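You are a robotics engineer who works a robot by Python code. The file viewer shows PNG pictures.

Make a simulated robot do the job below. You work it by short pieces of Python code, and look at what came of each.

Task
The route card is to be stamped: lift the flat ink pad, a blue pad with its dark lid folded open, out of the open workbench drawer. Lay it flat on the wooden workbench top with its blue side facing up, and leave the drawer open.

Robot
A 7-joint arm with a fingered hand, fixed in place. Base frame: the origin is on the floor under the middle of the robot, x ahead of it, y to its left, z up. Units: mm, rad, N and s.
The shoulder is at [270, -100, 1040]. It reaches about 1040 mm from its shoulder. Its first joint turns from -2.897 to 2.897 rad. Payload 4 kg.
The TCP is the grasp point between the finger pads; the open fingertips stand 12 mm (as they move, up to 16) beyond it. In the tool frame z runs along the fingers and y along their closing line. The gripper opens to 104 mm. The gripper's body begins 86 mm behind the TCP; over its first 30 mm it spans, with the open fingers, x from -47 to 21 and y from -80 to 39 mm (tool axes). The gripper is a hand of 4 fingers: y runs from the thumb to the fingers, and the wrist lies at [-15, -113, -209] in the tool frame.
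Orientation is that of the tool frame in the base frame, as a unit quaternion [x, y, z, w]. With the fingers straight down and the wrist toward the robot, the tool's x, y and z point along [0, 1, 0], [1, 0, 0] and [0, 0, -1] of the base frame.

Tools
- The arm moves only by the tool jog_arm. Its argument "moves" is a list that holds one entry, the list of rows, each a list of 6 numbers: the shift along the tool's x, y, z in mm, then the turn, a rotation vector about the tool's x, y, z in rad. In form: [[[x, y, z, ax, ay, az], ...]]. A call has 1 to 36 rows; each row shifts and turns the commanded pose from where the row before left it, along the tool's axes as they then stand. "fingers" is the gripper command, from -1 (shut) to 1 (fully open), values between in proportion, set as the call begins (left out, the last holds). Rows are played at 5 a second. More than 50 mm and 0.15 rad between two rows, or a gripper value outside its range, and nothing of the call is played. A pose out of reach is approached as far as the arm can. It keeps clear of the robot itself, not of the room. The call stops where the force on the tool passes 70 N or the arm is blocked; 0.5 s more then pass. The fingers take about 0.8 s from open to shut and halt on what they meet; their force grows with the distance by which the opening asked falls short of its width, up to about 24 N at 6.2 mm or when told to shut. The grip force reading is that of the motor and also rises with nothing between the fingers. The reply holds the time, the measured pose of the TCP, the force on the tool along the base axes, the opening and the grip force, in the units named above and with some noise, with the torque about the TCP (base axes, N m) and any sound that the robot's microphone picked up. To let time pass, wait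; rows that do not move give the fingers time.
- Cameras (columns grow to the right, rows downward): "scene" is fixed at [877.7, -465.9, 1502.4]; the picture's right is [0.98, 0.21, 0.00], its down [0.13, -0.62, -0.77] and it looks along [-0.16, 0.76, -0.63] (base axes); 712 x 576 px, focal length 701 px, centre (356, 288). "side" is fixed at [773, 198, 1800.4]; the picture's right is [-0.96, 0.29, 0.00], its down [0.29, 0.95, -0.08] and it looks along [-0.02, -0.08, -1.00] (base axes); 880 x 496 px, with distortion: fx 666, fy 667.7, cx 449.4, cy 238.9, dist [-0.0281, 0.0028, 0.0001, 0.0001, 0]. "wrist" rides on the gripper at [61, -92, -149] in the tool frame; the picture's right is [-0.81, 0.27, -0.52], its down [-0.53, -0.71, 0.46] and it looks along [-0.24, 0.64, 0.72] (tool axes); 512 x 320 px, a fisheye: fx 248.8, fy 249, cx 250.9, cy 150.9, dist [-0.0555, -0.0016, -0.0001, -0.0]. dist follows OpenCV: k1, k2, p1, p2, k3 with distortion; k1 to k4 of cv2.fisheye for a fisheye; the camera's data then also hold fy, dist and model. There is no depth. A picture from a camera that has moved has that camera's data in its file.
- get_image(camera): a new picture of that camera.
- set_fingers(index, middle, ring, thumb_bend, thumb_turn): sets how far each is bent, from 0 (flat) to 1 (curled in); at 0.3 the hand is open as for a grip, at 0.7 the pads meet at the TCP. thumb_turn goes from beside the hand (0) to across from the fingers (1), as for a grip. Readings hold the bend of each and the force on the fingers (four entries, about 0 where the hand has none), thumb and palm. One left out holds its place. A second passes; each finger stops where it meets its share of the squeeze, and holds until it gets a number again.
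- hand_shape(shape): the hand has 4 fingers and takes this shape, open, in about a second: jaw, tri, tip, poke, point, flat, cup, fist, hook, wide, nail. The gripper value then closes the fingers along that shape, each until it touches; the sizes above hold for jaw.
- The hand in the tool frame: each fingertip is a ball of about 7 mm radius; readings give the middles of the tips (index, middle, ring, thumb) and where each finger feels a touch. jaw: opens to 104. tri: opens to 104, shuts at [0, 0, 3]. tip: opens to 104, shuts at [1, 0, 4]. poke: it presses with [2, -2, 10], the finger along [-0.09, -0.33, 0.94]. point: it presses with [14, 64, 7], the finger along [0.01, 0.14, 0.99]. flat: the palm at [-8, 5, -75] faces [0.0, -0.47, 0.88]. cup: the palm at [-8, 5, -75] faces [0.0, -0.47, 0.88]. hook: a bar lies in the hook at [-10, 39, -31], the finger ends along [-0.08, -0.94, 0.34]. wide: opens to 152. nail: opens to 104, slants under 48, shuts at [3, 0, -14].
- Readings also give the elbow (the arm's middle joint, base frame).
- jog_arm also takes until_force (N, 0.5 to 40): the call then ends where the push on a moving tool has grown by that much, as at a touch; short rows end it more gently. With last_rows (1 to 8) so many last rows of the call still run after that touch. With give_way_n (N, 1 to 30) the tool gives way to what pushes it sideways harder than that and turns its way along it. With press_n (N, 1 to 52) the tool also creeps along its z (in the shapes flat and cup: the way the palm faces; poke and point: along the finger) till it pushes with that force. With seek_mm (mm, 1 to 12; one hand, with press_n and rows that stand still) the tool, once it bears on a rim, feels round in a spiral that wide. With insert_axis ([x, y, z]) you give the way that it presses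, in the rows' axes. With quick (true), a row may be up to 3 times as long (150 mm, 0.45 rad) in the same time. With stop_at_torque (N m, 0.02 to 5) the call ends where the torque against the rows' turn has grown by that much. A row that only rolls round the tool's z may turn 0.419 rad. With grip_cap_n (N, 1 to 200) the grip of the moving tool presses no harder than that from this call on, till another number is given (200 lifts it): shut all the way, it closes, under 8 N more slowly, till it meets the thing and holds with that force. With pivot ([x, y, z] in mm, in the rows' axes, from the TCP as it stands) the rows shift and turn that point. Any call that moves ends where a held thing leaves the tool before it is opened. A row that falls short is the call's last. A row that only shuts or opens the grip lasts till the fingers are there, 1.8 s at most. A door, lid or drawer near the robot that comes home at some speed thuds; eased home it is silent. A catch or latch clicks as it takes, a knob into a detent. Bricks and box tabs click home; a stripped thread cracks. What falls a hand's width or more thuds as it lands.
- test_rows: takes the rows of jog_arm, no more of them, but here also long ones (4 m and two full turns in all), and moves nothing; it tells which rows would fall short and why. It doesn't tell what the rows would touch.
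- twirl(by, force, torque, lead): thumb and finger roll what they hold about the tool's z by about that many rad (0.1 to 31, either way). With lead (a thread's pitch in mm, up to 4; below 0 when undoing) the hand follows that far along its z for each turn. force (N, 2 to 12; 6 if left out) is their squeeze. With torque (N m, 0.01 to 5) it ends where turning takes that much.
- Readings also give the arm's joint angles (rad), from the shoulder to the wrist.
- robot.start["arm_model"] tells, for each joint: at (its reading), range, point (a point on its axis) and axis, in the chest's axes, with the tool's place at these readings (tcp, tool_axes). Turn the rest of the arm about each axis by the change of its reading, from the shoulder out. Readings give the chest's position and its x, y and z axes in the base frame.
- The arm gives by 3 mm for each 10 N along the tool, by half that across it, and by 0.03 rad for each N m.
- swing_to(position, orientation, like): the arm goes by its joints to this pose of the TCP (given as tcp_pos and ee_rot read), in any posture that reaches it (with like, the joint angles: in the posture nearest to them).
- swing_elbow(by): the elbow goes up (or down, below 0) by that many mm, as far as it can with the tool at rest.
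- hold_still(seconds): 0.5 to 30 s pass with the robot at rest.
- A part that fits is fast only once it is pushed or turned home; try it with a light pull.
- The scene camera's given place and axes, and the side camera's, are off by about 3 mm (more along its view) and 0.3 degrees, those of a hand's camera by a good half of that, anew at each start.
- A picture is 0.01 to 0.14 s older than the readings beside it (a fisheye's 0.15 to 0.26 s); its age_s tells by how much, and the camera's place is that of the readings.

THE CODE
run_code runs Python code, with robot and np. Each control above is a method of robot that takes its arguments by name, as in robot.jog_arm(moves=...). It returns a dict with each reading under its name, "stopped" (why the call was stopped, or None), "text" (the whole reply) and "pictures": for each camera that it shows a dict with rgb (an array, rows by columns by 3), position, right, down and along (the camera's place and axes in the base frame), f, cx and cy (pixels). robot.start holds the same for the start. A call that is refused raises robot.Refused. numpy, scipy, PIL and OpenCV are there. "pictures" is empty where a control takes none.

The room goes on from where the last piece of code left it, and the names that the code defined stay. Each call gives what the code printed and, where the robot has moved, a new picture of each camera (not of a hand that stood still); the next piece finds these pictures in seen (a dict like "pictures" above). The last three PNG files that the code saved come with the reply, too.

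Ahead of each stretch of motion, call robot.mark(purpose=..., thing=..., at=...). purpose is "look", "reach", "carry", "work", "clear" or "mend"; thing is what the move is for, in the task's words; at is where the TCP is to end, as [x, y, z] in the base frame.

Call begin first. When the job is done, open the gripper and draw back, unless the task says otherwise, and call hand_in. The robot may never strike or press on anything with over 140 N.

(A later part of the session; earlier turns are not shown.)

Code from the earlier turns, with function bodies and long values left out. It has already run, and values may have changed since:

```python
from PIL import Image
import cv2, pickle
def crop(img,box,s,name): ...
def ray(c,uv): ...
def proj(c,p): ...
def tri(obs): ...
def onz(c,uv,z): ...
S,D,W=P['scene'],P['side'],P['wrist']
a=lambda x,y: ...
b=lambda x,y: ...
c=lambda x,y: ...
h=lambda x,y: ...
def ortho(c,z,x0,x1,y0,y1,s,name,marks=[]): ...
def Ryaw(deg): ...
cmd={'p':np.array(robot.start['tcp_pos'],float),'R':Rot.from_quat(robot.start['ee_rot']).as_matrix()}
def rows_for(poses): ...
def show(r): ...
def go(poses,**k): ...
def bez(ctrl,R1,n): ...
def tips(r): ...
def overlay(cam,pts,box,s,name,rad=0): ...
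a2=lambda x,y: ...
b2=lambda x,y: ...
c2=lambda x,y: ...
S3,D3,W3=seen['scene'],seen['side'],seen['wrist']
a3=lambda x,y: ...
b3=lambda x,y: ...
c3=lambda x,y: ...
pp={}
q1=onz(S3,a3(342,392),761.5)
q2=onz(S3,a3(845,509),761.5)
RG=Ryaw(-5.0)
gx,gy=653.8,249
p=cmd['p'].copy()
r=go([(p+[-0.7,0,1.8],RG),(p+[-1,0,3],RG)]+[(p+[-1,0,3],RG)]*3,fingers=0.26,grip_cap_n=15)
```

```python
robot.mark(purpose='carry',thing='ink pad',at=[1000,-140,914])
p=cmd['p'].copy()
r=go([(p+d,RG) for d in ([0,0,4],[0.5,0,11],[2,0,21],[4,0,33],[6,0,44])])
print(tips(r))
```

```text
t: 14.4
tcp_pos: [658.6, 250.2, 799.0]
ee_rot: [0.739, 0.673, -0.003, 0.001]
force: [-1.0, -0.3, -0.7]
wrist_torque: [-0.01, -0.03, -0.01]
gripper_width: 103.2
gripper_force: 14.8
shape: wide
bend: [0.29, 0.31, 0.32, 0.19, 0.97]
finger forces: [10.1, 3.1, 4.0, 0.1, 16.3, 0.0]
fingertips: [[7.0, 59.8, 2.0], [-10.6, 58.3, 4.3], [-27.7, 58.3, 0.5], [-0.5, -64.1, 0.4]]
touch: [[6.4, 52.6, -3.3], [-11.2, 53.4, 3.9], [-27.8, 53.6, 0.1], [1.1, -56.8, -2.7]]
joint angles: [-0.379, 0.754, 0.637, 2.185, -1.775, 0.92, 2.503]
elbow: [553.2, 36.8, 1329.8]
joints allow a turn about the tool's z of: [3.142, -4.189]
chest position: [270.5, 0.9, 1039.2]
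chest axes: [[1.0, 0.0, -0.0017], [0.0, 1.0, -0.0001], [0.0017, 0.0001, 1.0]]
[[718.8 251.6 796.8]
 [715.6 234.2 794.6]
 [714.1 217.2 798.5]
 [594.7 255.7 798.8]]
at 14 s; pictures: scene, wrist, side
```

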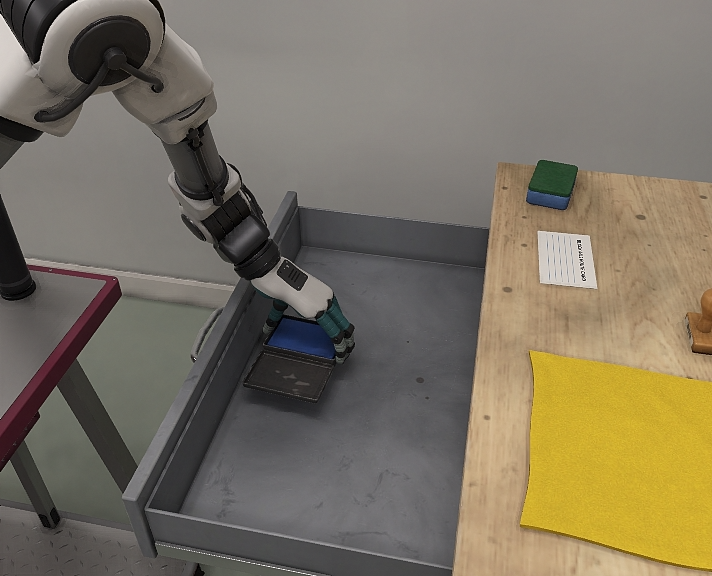

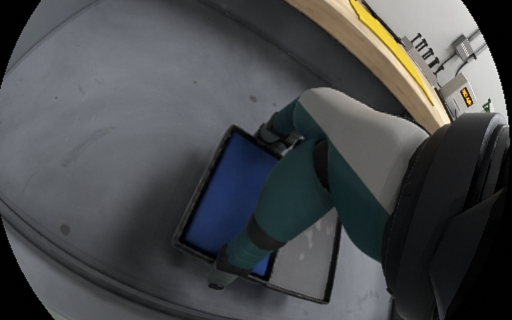

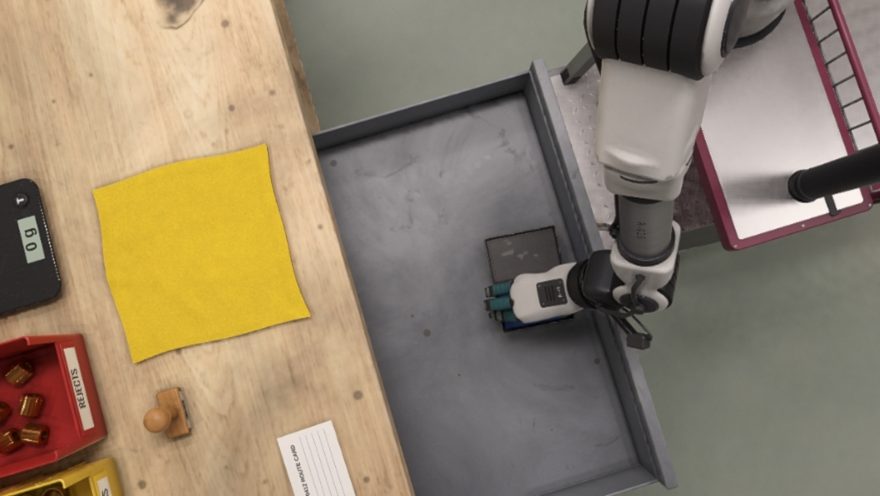

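```python
RP=Ryaw(0)
path=bez([(670,245,990),(740,170,1020),(1000,-142,1020),(1000,-142,938)],RP,22)
pts_=np.array([p for p,_ in path]); print(pts_)
rows,_,_=rows_for(path); print(max(np.linalg.norm(x[:3]) for x in rows))
assert all(p[2]>945 for p in pts_[:-1] if p[0]>790)
t=robot.test_rows(moves=[rows])['text']; print(t)
if 'every row is in reach' in t:
    r=go(path)
```

```text
[[ 659.7  249.   813. ]
 [ 661.4  247.9  830.5]
 [ 664.4  245.4  852.1]
 [ 669.6  240.6  876.8]
 [ 678.3  231.9  903. ]
 [ 691.5  217.9  928.4]
 [ 709.2  198.5  950.2]
 [ 730.4  174.8  967.3]
 [ 753.8  148.1  979.9]
 [ 778.3  119.8  988.7]
 [ 803.5   90.6  994.5]
 [ 828.8   61.1  997.9]
 [ 853.8   31.7  999.2]
 [ 878.1    3.1  998.7]
 [ 901.4  -24.5  996.5]
 [ 923.3  -50.5  992.9]
 [ 943.6  -74.6  987.7]
 [ 961.7  -96.3  981.1]
 [ 977.4 -114.9  972.8]
 [ 989.7 -129.7  962.5]
 [ 997.7 -139.2  950.2]
 [1000.  -142.   938. ]]
39.0143736927748
every row is in reach
fingertips at the last pose, as now bent (base frame): [[1059.0, -136.0, 937.0], [1057.0, -153.0, 935.0], [1057.0, -170.0, 939.0], [935.0, -142.0, 939.0]]
t: 19.9
tcp_pos: [998.9, -140.8, 941.1]
ee_rot: [0.707, 0.707, 0.001, 0.001]
force: [-1.0, 0.7, -0.6]
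wrist_torque: [-0.01, 0.01, 0.01]
gripper_width: 104.4
gripper_force: 15.0
shape: wide
bend: [0.29, 0.31, 0.31, 0.33, 0.97]
finger forces: [9.0, 3.4, 3.7, 0.0, 15.6, 0.0]
fingertips: [[4.5, 60.0, 1.4], [-10.6, 58.3, 4.3], [-28.2, 58.6, 0.6], [-1.1, -62.7, -0.1]]
touch: [[6.2, 53.0, -3.9], [-10.8, 52.1, 4.3], [-27.7, 53.8, 0.8], [-0.2, -56.9, -3.2]]
joint angles: [0.56, 0.787, 0.737, 1.562, -1.084, 0.452, 0.728]
elbow: [556.8, -250.6, 1315.8]
joints allow a turn about the tool's z of: [2.269, -1.92]
chest position: [272.4, -1.0, 1037.5]
chest axes: [[1.0, 0.0, -0.002], [0.0, 1.0, 0.0012], [0.002, -0.0012, 1.0]]
at 20 s; pictures: scene, wrist, side
```

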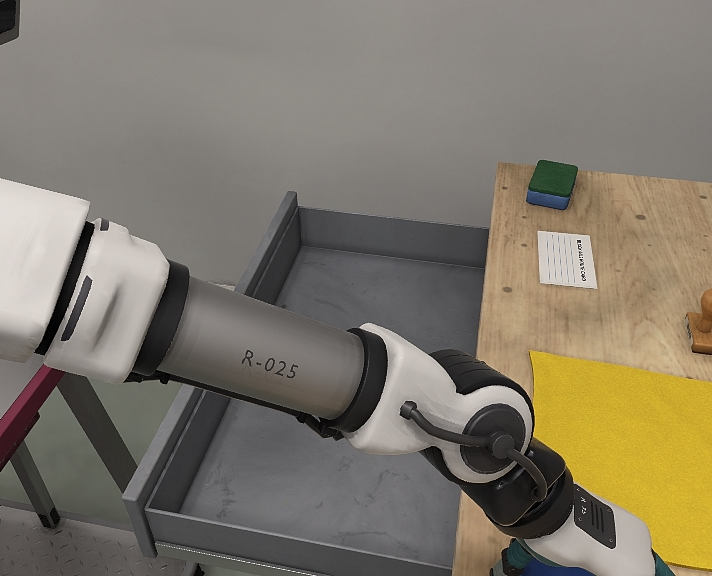

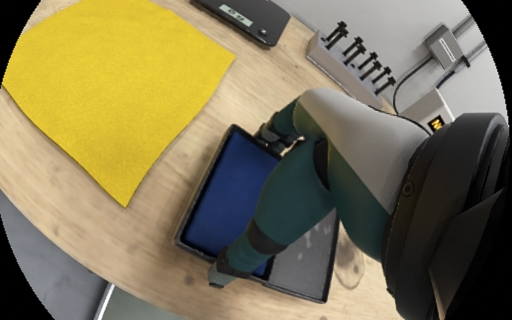

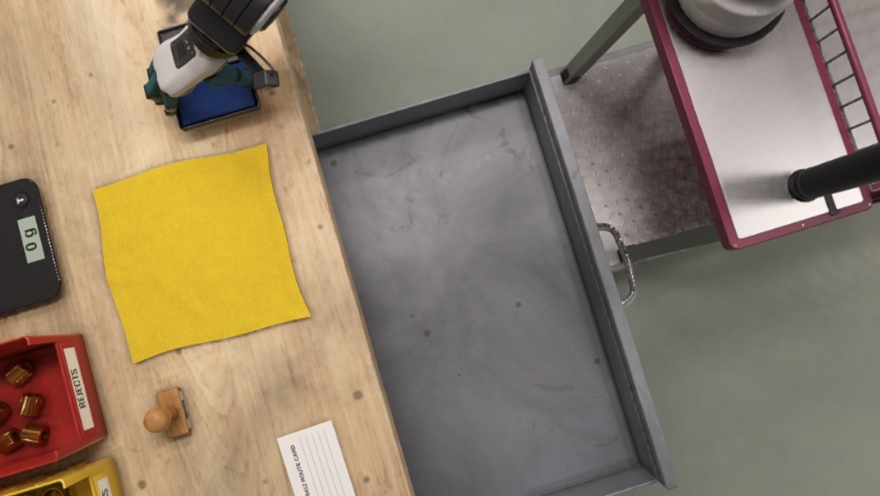

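```python
r=go([((1000,-142,z),RP) for z in (933,928,923,919,916,914,912,910,908,906)],until_force=3.5)
print(tips(r))
```

```text
t: 22.4
tcp_pos: [999.9, -140.7, 911.7]
ee_rot: [0.708, 0.706, 0.001, 0.001]
force: [0.9, 0.1, 1.6]
wrist_torque: [0.05, -0.07, -0.01]
gripper_width: 103.7
gripper_force: 14.8
shape: wide
bend: [0.29, 0.31, 0.32, 0.34, 0.97]
finger forces: [11.9, 3.1, 3.2, 0.0, 16.5, 0.0]
fingertips: [[6.3, 59.9, 2.3], [-10.6, 58.3, 4.3], [-27.4, 57.6, 1.0], [-1.1, -63.8, 0.7]]
touch: [[5.1, 51.5, -2.8], [-11.4, 52.1, 4.1], [-27.3, 53.4, 0.6], [-1.5, -58.0, -4.3]]
joint angles: [0.538, 0.815, 0.696, 1.578, -1.152, 0.408, 0.799]
elbow: [566.5, -245.2, 1308.4]
joints allow a turn about the tool's z of: [2.269, -1.92]
chest position: [272.4, -1.1, 1037.5]
chest axes: [[1.0, 0.0, -0.0019], [0.0, 1.0, 0.0012], [0.0019, -0.0012, 1.0]]
stopped in row 10: the force on the tool changed by as much as was asked; the commanded pose now lies on the row's line, as far along as the tool got
[[1059.8 -134.6  909.6]
 [1058.2 -151.5  907.6]
 [1057.4 -168.3  910.9]
 [ 936.1 -141.6  910.8]]
at 22 s; pictures: scene, wrist, side
```

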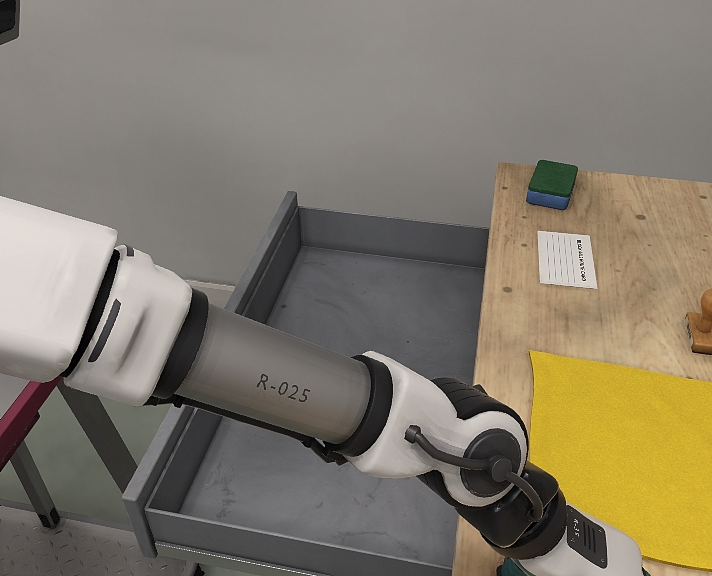

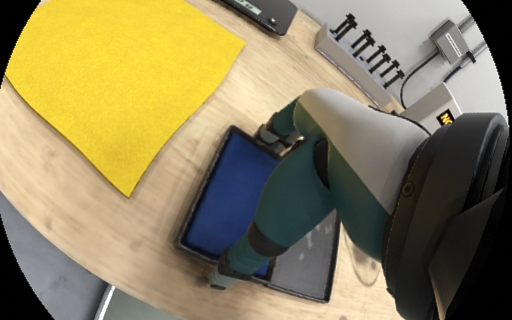

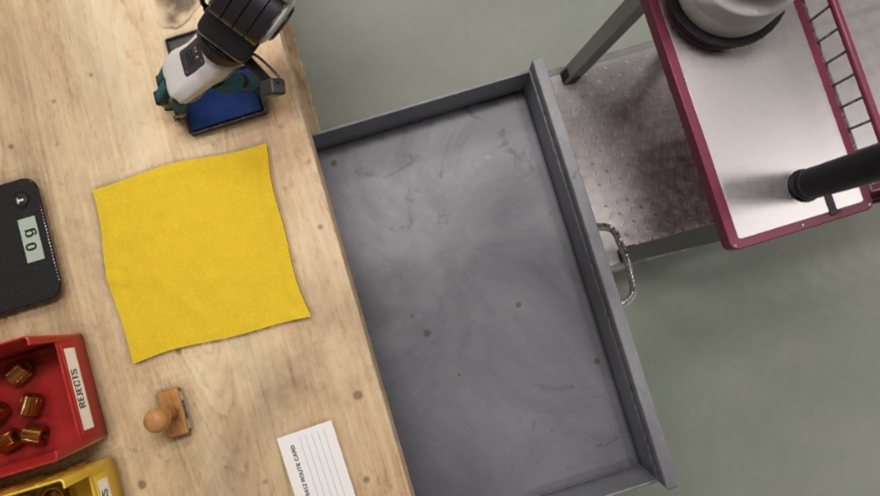

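```python
robot.mark(purpose='clear',thing='ink pad',at=[900,-140,1060])
p=cmd['p'].copy()
path=[(p,RP)]*3+bez([p+[0,0,90],p+[-10,0,135],(900,-140,1060)],RP,8)
print(np.array([q for q,_ in path]))
r=go(path,fingers=0.7)
```

```text
[[ 999.9 -140.7  911.7]
 [ 999.9 -140.7  911.7]
 [ 999.9 -140.7  911.7]
 [ 999.8 -140.7  926.3]
 [ 998.9 -140.7  950.3]
 [ 995.4 -140.7  980.2]
 [ 985.2 -140.6 1011.7]
 [ 964.  -140.5 1037.1]
 [ 937.5 -140.3 1051.1]
 [ 914.4 -140.1 1057.5]
 [ 900.  -140.  1060. ]]
t: 26.1
tcp_pos: [899.1, -140.6, 1058.8]
ee_rot: [0.707, 0.707, 0.0, 0.002]
force: [-0.7, -0.3, 0.2]
wrist_torque: [-0.01, -0.02, 0.0]
gripper_width: 129.0
gripper_force: 0.0
shape: wide
bend: [0.23, 0.23, 0.21, 0.0, 1.0]
finger forces: [0.1, 0.1, 0.0, 0.0, 0.0, 0.0]
fingertips: [[5.4, 71.5, -4.5], [-10.5, 71.9, -2.9], [-26.7, 72.4, -7.3], [0.4, -72.9, -6.0]]
joint angles: [0.864, 0.503, 1.023, 1.789, -0.864, 0.527, 0.595]
elbow: [441.5, -245.3, 1398.9]
joints allow a turn about the tool's z of: [2.618, -2.269]
chest position: [272.3, -1.0, 1037.5]
chest axes: [[1.0, 0.0001, -0.0018], [-0.0001, 1.0, 0.0012], [0.0018, -0.0012, 1.0]]
at 26 s; pictures: scene, wrist, side
```

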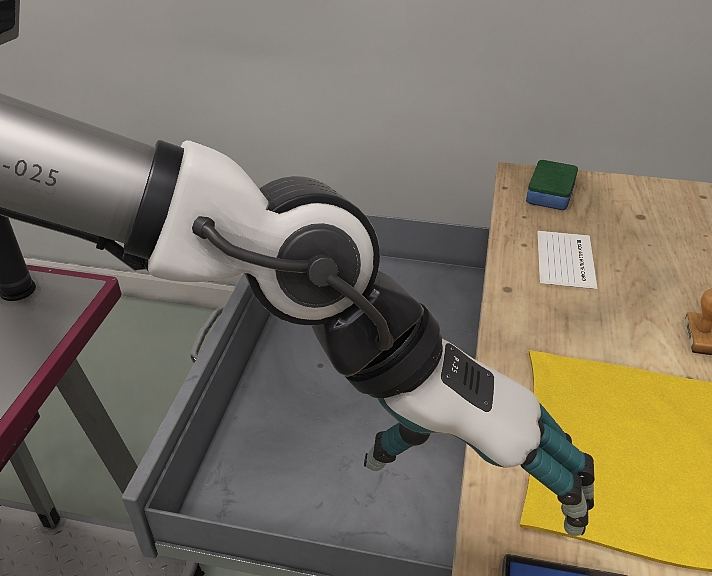

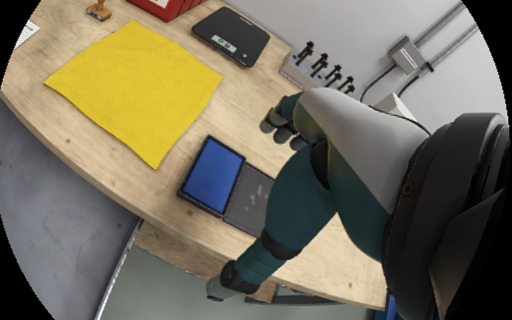

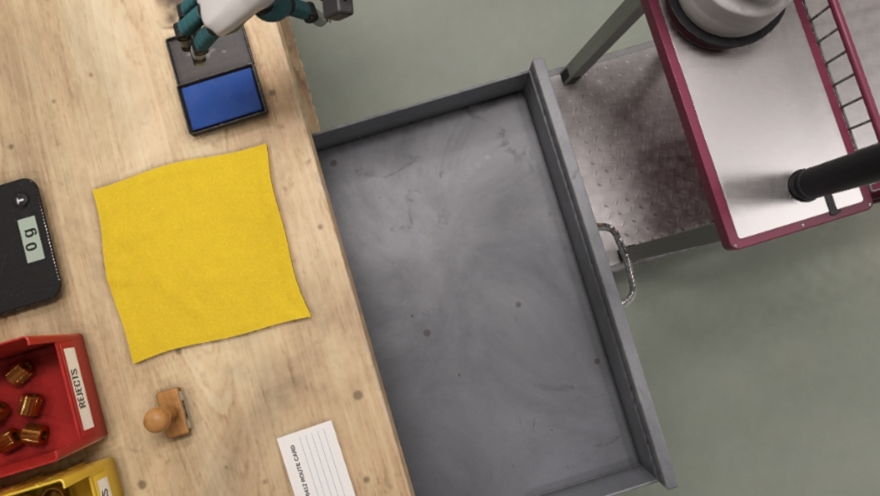

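```python
def blue_corners(cam,box):
    im=np.array(Image.fromarray(cam['rgb']).crop(box).resize(((box[2]-box[0])*6,(box[3]-box[1])*6),Image.BICUBIC)).astype(int)
    m=((im[...,2]-im[...,0])>35).astype('u1')
    cs=max(cv2.findContours(m,0,1)[0],key=cv2.contourArea)
    q=cv2.approxPolyDP(cs,0.04*cv2.arcLength(cs,True),True)[:,0]/6+box[:2]
    return q
Dn=robot.get_image(camera='side')['pictures']['side']; Wn=seen['wrist']
qd=blue_corners(Dn,(170,55,280,140)); qw=blue_corners(Wn,(170,130,255,220))
for u in qd:
    g=onz(Dn,u,915); v=min(qw,key=lambda w:np.linalg.norm(proj(Wn,g)-w)); print(*tri([(Dn,u),(Wn,v)]))
Image.fromarray(np.clip(np.abs(Dn['rgb'].astype(int)-D['rgb'])*3,0,255).astype('u1')).save('a.png')
```

```text
[ 944.7 -170.7  918.4] [0.1 0.1]
[1043.2 -172.2  915.7] [0. 0.]
[1042.4 -111.7  917.3] [0.2 0.2]
[ 947.2 -113.   915.3] [0.3 0.3]
at 26 s; pictures: a.png
```

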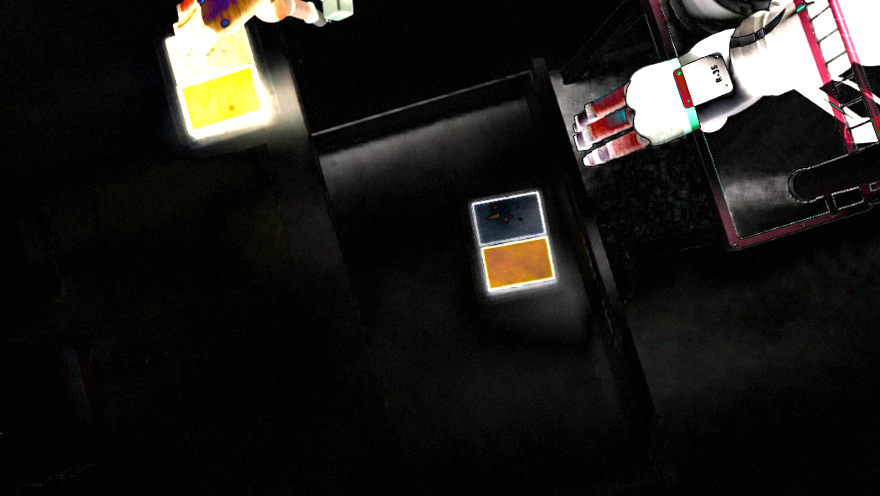

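Request:
hand_in()

```text
Handed in.
```

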